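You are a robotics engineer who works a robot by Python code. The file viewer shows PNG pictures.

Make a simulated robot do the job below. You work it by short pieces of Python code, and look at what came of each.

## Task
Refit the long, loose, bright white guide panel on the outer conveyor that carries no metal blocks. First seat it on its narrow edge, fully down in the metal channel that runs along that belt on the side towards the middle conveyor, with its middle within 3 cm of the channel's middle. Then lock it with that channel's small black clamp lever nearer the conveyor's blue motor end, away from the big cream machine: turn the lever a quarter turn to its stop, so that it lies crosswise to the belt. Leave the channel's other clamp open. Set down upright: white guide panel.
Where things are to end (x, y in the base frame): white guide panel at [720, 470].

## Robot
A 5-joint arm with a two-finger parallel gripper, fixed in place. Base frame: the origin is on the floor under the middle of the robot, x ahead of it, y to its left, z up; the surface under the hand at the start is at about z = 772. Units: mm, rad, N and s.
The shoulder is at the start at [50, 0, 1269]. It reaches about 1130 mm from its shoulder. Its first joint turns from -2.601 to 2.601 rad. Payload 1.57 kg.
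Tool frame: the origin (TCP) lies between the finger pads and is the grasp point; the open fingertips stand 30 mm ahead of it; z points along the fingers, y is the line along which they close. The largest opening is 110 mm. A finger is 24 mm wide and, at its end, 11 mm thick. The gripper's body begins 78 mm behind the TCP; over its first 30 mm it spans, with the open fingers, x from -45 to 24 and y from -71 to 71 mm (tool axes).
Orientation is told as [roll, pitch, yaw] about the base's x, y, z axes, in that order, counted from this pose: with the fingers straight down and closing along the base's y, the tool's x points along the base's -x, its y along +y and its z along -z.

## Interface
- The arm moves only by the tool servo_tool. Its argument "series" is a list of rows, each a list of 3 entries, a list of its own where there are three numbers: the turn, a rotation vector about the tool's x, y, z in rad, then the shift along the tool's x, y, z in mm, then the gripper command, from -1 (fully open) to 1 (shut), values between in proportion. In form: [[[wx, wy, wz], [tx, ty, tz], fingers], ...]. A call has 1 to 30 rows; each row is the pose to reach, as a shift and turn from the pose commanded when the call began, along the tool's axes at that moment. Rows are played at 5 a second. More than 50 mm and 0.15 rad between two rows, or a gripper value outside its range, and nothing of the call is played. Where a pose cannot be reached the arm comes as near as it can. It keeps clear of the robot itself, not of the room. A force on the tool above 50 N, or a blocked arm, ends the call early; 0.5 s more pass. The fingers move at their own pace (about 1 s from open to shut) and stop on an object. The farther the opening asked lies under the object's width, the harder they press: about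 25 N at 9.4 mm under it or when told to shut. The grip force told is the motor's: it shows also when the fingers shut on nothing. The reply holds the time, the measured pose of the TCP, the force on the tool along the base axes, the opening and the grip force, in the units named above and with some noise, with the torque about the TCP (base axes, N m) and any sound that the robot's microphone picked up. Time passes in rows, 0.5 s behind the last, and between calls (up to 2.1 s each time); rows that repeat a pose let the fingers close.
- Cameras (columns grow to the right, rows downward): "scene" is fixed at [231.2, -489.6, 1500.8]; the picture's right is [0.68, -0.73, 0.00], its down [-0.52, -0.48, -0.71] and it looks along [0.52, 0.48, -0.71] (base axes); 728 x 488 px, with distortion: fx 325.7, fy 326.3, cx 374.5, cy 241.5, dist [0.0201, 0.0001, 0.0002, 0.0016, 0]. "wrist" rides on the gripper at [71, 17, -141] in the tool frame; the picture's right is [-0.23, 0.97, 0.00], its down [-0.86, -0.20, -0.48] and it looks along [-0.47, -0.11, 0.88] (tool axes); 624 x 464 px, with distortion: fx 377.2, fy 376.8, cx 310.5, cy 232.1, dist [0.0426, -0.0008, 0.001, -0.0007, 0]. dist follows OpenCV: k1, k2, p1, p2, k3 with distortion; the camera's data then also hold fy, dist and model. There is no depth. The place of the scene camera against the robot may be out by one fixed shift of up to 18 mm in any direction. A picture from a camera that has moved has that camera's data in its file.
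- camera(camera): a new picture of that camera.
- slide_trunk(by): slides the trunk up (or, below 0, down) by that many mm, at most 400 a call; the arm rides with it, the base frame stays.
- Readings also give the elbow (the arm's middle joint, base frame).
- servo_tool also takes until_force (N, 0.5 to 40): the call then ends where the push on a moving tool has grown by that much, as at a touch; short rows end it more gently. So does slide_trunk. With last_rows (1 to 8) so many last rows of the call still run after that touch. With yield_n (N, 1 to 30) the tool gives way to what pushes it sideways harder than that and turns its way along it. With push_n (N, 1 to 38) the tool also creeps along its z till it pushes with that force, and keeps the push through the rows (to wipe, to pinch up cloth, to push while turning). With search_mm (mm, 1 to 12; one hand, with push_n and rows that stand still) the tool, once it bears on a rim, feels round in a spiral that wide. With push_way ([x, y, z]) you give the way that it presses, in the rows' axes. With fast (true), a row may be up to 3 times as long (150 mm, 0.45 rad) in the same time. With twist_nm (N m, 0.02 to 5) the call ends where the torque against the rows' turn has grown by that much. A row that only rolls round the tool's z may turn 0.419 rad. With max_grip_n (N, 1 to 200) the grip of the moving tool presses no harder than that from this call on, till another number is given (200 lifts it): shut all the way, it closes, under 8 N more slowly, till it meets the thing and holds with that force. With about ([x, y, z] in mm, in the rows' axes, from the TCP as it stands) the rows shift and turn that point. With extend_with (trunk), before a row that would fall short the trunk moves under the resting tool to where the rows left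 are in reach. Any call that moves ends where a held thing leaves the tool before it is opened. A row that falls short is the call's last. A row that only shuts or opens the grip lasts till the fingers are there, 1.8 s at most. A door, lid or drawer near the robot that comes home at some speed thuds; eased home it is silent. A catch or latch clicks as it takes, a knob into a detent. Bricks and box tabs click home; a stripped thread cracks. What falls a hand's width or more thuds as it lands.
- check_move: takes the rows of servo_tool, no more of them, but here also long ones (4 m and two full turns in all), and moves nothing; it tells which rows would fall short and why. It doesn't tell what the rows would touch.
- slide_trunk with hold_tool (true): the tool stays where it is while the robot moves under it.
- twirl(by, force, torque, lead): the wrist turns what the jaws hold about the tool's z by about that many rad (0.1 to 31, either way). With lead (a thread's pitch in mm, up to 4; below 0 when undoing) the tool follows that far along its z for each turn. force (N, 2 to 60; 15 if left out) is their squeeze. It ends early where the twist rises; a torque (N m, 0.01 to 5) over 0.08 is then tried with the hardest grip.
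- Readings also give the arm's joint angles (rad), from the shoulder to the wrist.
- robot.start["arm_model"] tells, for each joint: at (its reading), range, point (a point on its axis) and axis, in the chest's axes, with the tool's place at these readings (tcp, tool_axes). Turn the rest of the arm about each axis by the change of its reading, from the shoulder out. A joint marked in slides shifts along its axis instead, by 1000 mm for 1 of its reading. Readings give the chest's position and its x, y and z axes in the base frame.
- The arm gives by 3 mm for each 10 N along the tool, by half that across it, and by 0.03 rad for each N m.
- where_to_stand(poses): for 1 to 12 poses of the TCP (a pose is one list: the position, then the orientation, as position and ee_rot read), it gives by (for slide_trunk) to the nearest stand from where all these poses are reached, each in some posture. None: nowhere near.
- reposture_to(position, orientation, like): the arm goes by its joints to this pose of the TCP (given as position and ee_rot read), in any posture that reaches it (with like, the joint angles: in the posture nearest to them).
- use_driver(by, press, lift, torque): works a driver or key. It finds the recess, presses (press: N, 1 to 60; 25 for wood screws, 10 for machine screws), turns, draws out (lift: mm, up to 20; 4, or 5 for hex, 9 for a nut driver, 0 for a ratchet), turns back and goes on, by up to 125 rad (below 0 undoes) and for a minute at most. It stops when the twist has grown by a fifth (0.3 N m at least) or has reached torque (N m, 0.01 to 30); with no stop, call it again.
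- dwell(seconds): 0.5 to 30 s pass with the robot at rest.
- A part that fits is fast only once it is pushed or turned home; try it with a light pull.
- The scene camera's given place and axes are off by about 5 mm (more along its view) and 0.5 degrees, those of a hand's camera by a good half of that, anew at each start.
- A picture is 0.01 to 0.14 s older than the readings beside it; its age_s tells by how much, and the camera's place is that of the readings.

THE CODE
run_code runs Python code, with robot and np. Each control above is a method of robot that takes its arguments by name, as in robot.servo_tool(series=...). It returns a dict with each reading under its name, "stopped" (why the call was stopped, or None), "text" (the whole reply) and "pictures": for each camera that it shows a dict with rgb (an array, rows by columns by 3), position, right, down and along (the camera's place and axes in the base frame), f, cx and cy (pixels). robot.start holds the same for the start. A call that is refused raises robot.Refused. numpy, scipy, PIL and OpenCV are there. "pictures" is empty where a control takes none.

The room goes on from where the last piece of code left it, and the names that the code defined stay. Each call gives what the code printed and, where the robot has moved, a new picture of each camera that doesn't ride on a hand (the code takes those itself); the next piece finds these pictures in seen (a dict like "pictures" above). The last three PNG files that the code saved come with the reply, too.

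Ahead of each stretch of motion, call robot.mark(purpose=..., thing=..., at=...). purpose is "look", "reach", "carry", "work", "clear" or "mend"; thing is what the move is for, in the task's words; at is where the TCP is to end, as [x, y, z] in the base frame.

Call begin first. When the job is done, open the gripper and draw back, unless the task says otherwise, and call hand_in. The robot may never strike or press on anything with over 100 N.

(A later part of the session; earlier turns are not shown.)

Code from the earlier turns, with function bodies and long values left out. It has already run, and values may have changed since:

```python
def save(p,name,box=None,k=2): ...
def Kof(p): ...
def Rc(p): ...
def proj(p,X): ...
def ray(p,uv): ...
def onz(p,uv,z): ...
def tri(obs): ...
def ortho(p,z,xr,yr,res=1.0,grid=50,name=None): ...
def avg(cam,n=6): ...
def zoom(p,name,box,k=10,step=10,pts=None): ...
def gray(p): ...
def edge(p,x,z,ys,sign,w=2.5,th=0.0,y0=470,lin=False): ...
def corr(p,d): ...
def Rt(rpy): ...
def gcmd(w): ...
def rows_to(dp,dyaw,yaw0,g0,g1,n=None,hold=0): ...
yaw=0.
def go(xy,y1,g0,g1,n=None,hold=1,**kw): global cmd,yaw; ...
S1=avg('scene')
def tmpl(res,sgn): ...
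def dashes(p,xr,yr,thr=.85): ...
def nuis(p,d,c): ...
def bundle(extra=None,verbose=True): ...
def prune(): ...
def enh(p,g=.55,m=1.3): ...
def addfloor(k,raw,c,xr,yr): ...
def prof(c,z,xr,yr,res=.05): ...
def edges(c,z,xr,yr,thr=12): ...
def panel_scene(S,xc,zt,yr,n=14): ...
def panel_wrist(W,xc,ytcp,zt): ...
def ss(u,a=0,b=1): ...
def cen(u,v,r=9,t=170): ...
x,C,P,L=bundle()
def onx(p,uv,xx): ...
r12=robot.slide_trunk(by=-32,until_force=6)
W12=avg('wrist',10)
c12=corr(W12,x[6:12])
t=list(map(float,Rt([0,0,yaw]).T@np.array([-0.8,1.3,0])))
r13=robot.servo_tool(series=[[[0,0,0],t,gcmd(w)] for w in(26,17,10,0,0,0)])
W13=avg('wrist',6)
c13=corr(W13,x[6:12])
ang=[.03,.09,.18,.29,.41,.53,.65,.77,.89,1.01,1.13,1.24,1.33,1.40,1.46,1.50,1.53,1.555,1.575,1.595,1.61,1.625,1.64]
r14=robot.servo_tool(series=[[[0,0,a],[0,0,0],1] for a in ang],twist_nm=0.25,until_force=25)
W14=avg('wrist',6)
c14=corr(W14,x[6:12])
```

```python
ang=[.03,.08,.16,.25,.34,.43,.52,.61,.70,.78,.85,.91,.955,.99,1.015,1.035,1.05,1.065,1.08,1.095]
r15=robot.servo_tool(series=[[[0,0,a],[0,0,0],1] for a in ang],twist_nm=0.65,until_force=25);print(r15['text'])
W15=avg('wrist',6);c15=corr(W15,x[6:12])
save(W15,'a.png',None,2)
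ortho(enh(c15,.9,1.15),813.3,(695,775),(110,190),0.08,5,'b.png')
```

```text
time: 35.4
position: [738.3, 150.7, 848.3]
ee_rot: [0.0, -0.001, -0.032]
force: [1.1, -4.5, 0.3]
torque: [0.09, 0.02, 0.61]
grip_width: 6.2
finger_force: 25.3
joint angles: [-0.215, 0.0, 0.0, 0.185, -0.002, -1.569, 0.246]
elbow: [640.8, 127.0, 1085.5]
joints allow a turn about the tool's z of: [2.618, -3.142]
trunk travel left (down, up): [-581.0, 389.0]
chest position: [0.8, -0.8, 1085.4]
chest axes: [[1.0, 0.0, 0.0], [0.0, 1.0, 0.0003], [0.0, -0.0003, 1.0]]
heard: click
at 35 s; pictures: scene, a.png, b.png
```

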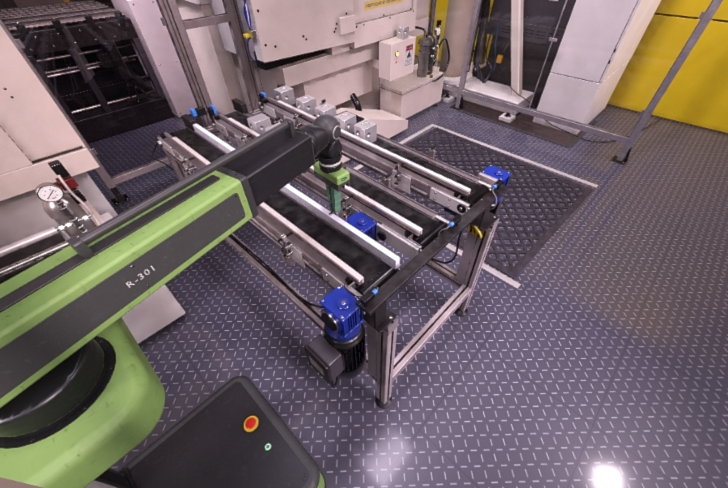

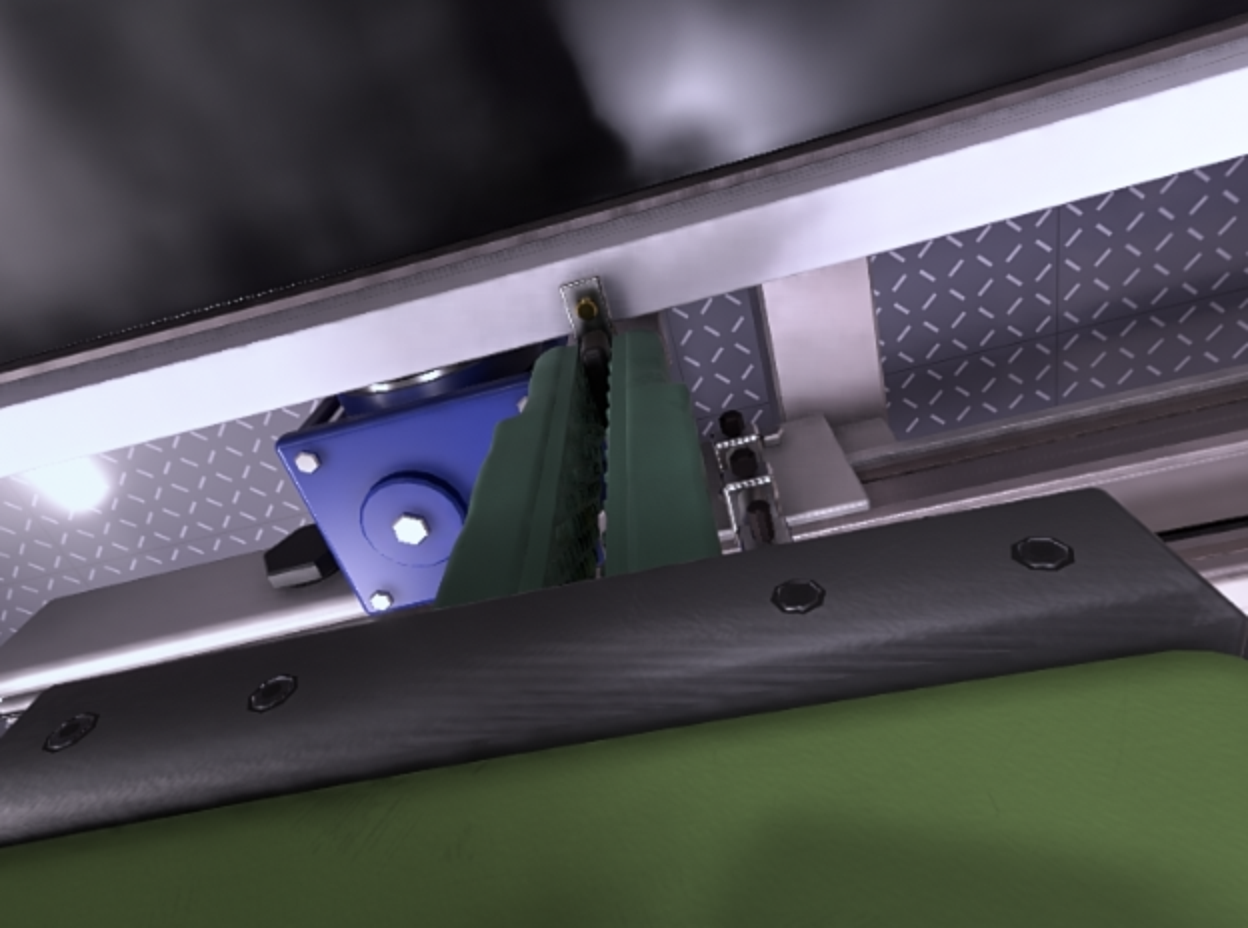

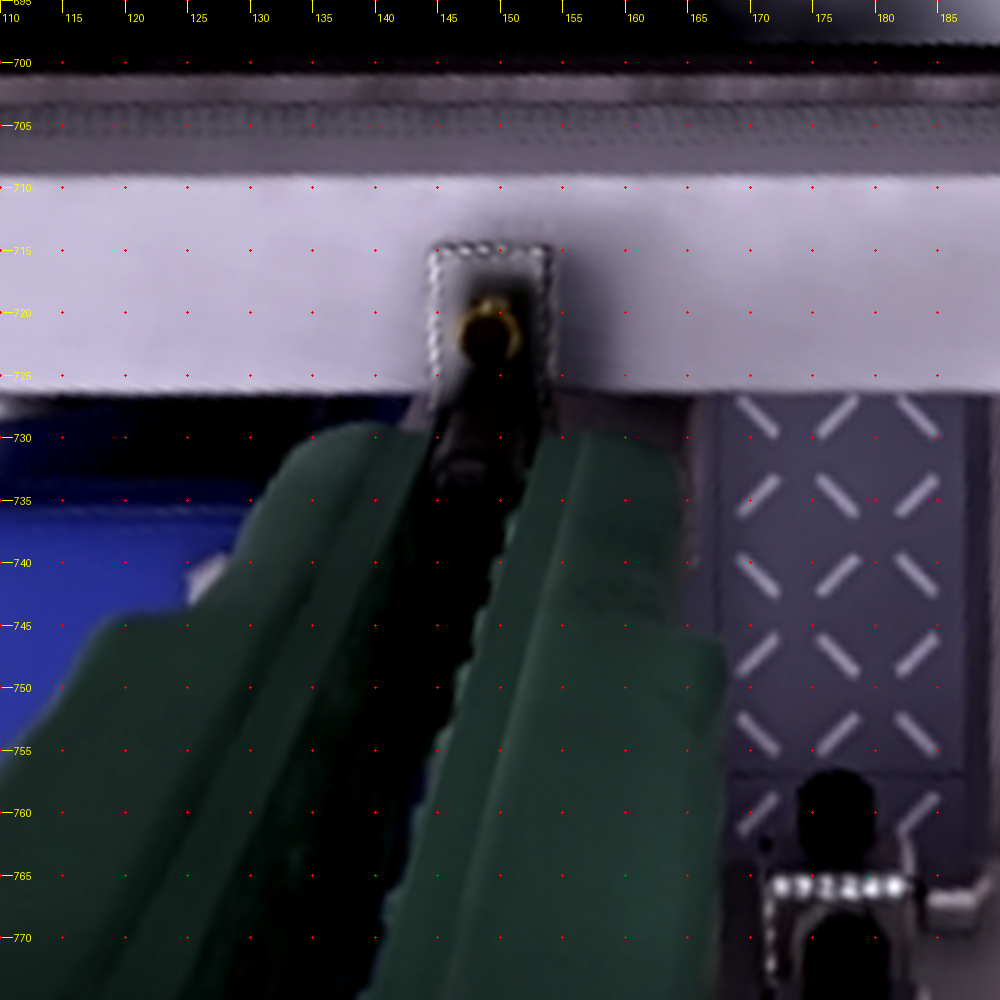

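```python
robot.mark(purpose='clear',thing='black clamp lever nearer the blue motor end',at=[738,151,1138])
r16=robot.servo_tool(series=[[[0,0,0],[0,0,0],gcmd(w)] for w in(18,36)]);print(r16['text'])
if r16['grip_width']>25:
    r17=robot.slide_trunk(by=290);print(r17['text'])
W17=avg('wrist',8);c17=corr(W17,x[6:12]);S17=avg('scene',12);s17=corr(S17,x[:6])
ortho(c17,809,(660,800),(-170,420),0.35,50,'a.png')
save(S17,'b.png',(150,90,420,300),5)
ortho(s17,808.5,(660,800),(700,1200),0.35,50,'c.png')
panel_scene(S17,719.5,808.5,(-100,1030),24);panel_scene(S1,672.8,809.3,(60,1190),24)
```

```text
time: 36.3
position: [738.5, 150.8, 848.1]
ee_rot: [0.0, 0.0, -0.058]
force: [-0.5, -0.1, -0.6]
mean force: [0.13, -0.71, -0.05]
torque: [0.02, 0.0, -0.01]
grip_width: 35.4
finger_force: 0.1
joint angles: [-0.216, 0.0, 0.0, 0.185, 0.0, -1.569, 0.272]
elbow: [639.8, 127.3, 1086.1]
joints allow a turn about the tool's z of: [2.618, -3.142]
trunk travel left (down, up): [-581.0, 389.0]
chest position: [0.8, -0.5, 1085.5]
chest axes: [[1.0, 0.0, 0.0001], [0.0, 1.0, 0.0], [-0.0001, 0.0, 1.0]]
time: 40.0
position: [738.2, 152.1, 1138.0]
ee_rot: [0.0, 0.0, -0.058]
force: [-0.6, -0.2, -0.3]
torque: [0.0, -0.03, 0.0]
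grip_width: 35.4
finger_force: 0.0
joint angles: [-0.216, 0.0, 0.0, 0.185, 0.0, -1.569, 0.272]
elbow: [638.9, 131.2, 1375.7]
trunk travel left (down, up): [-871.0, 99.0]
chest position: [-0.4, -0.0, 1376.1]
chest axes: [[1.0, 0.0, 0.0001], [0.0, 1.0, 0.0], [-0.0001, 0.0, 1.0]]
tn 24 slope mrad -0.1 z470 805.8 sd 0.33
tf 24 slope mrad 1.5 z470 808.6 sd 0.42
bn 24 slope mrad -0.0 z470 773.1 sd 1.17
tn 24 slope mrad 0.4 z470 808.6 sd 0.67
tf 24 slope mrad 2.2 z470 810.1 sd 0.36
bn 24 slope mrad 0.4 z470 772.1 sd 0.39
at 40 s; pictures: scene, a.png, b.png, c.png
```

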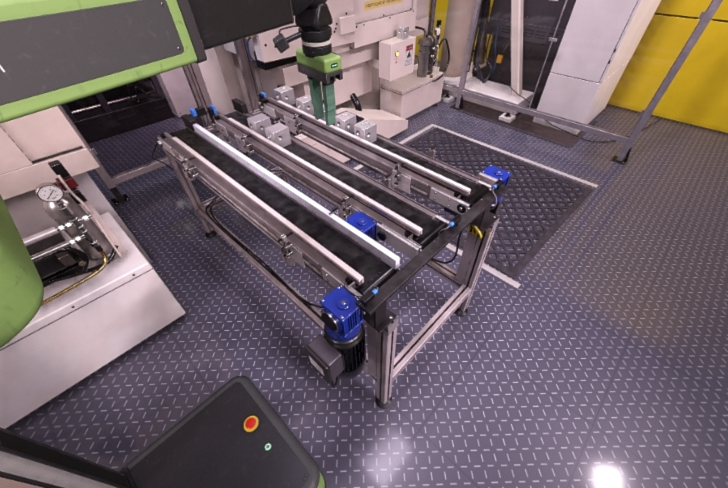

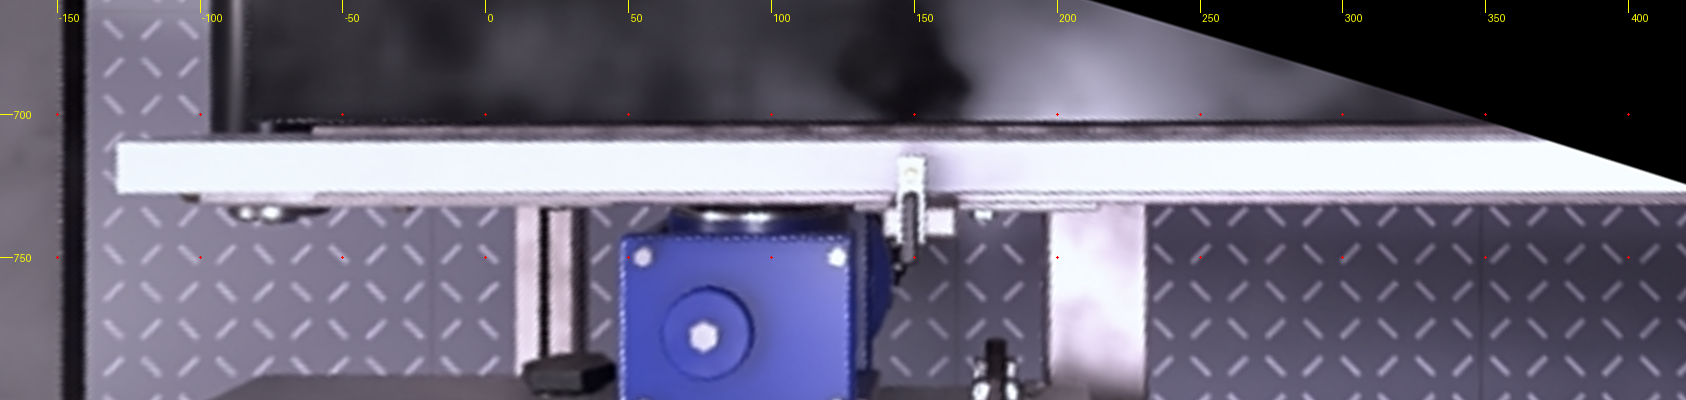

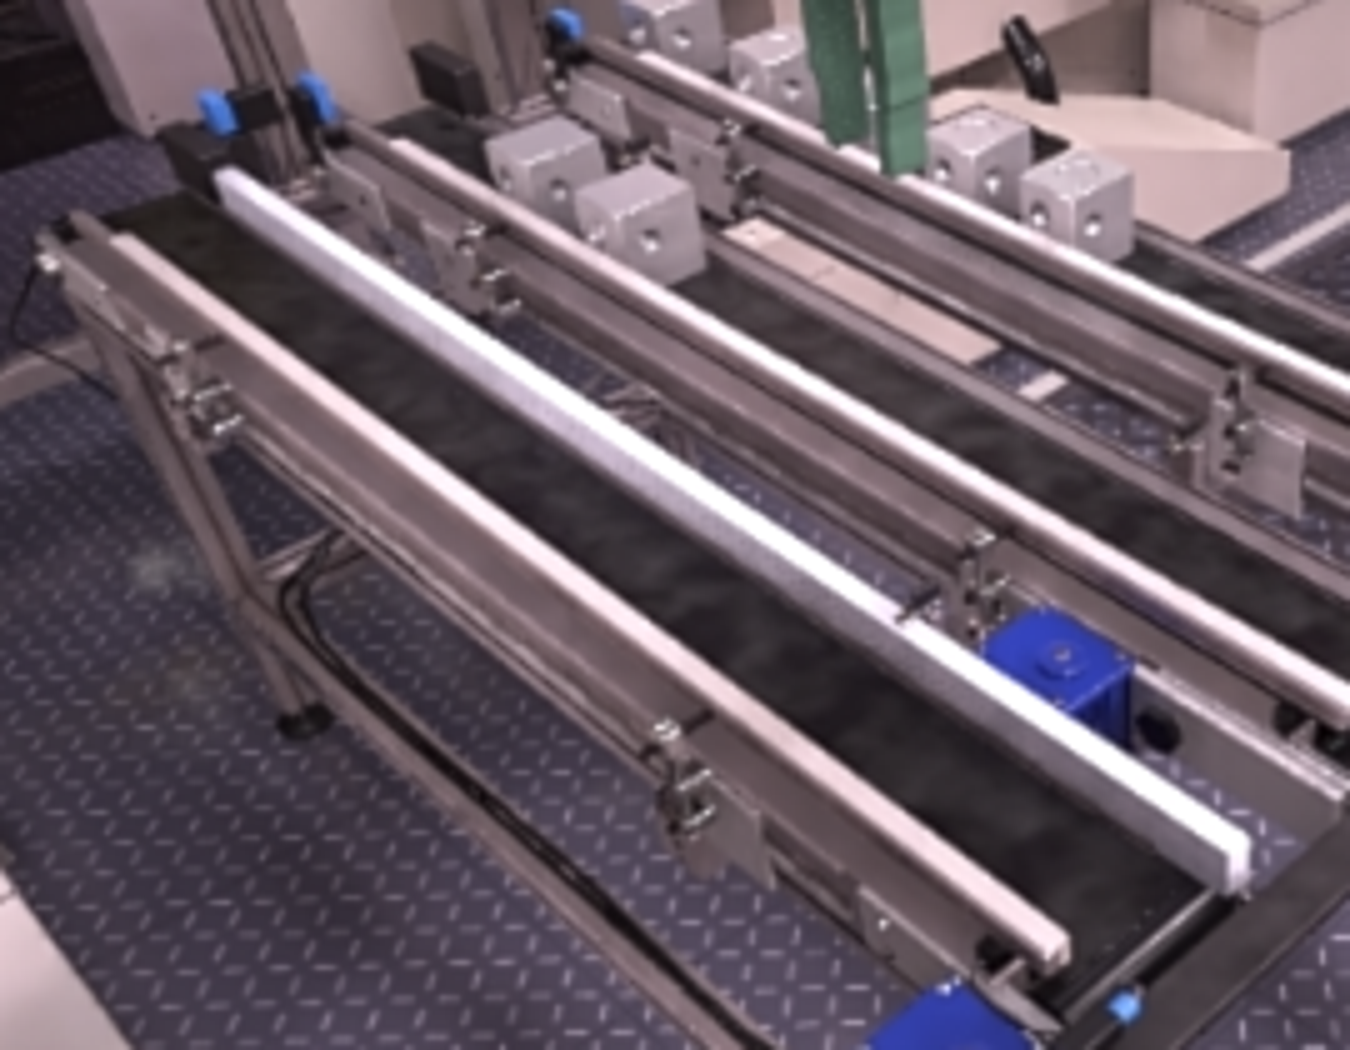

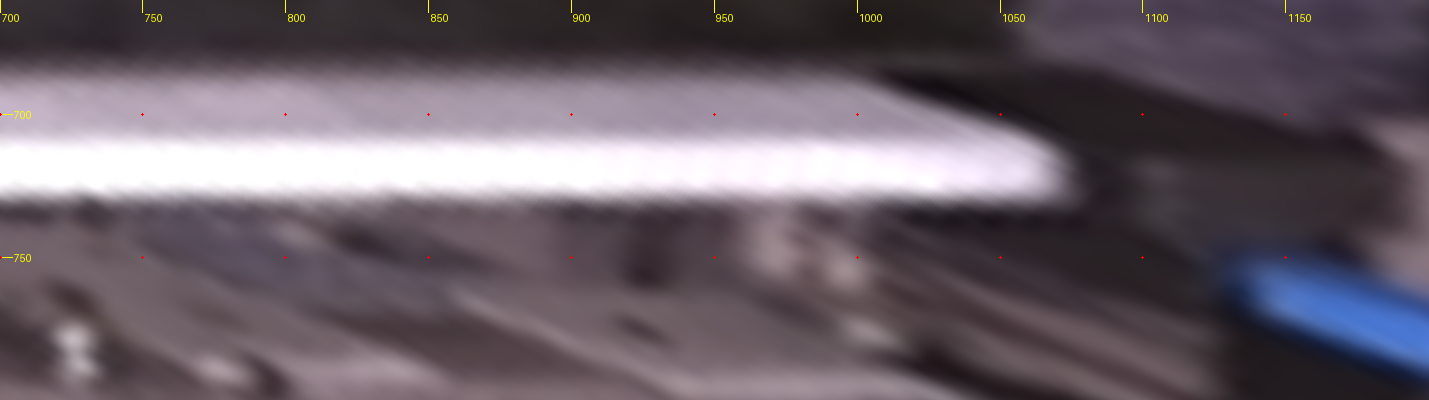

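Request:
hand_in()

```text
Handed in.
```

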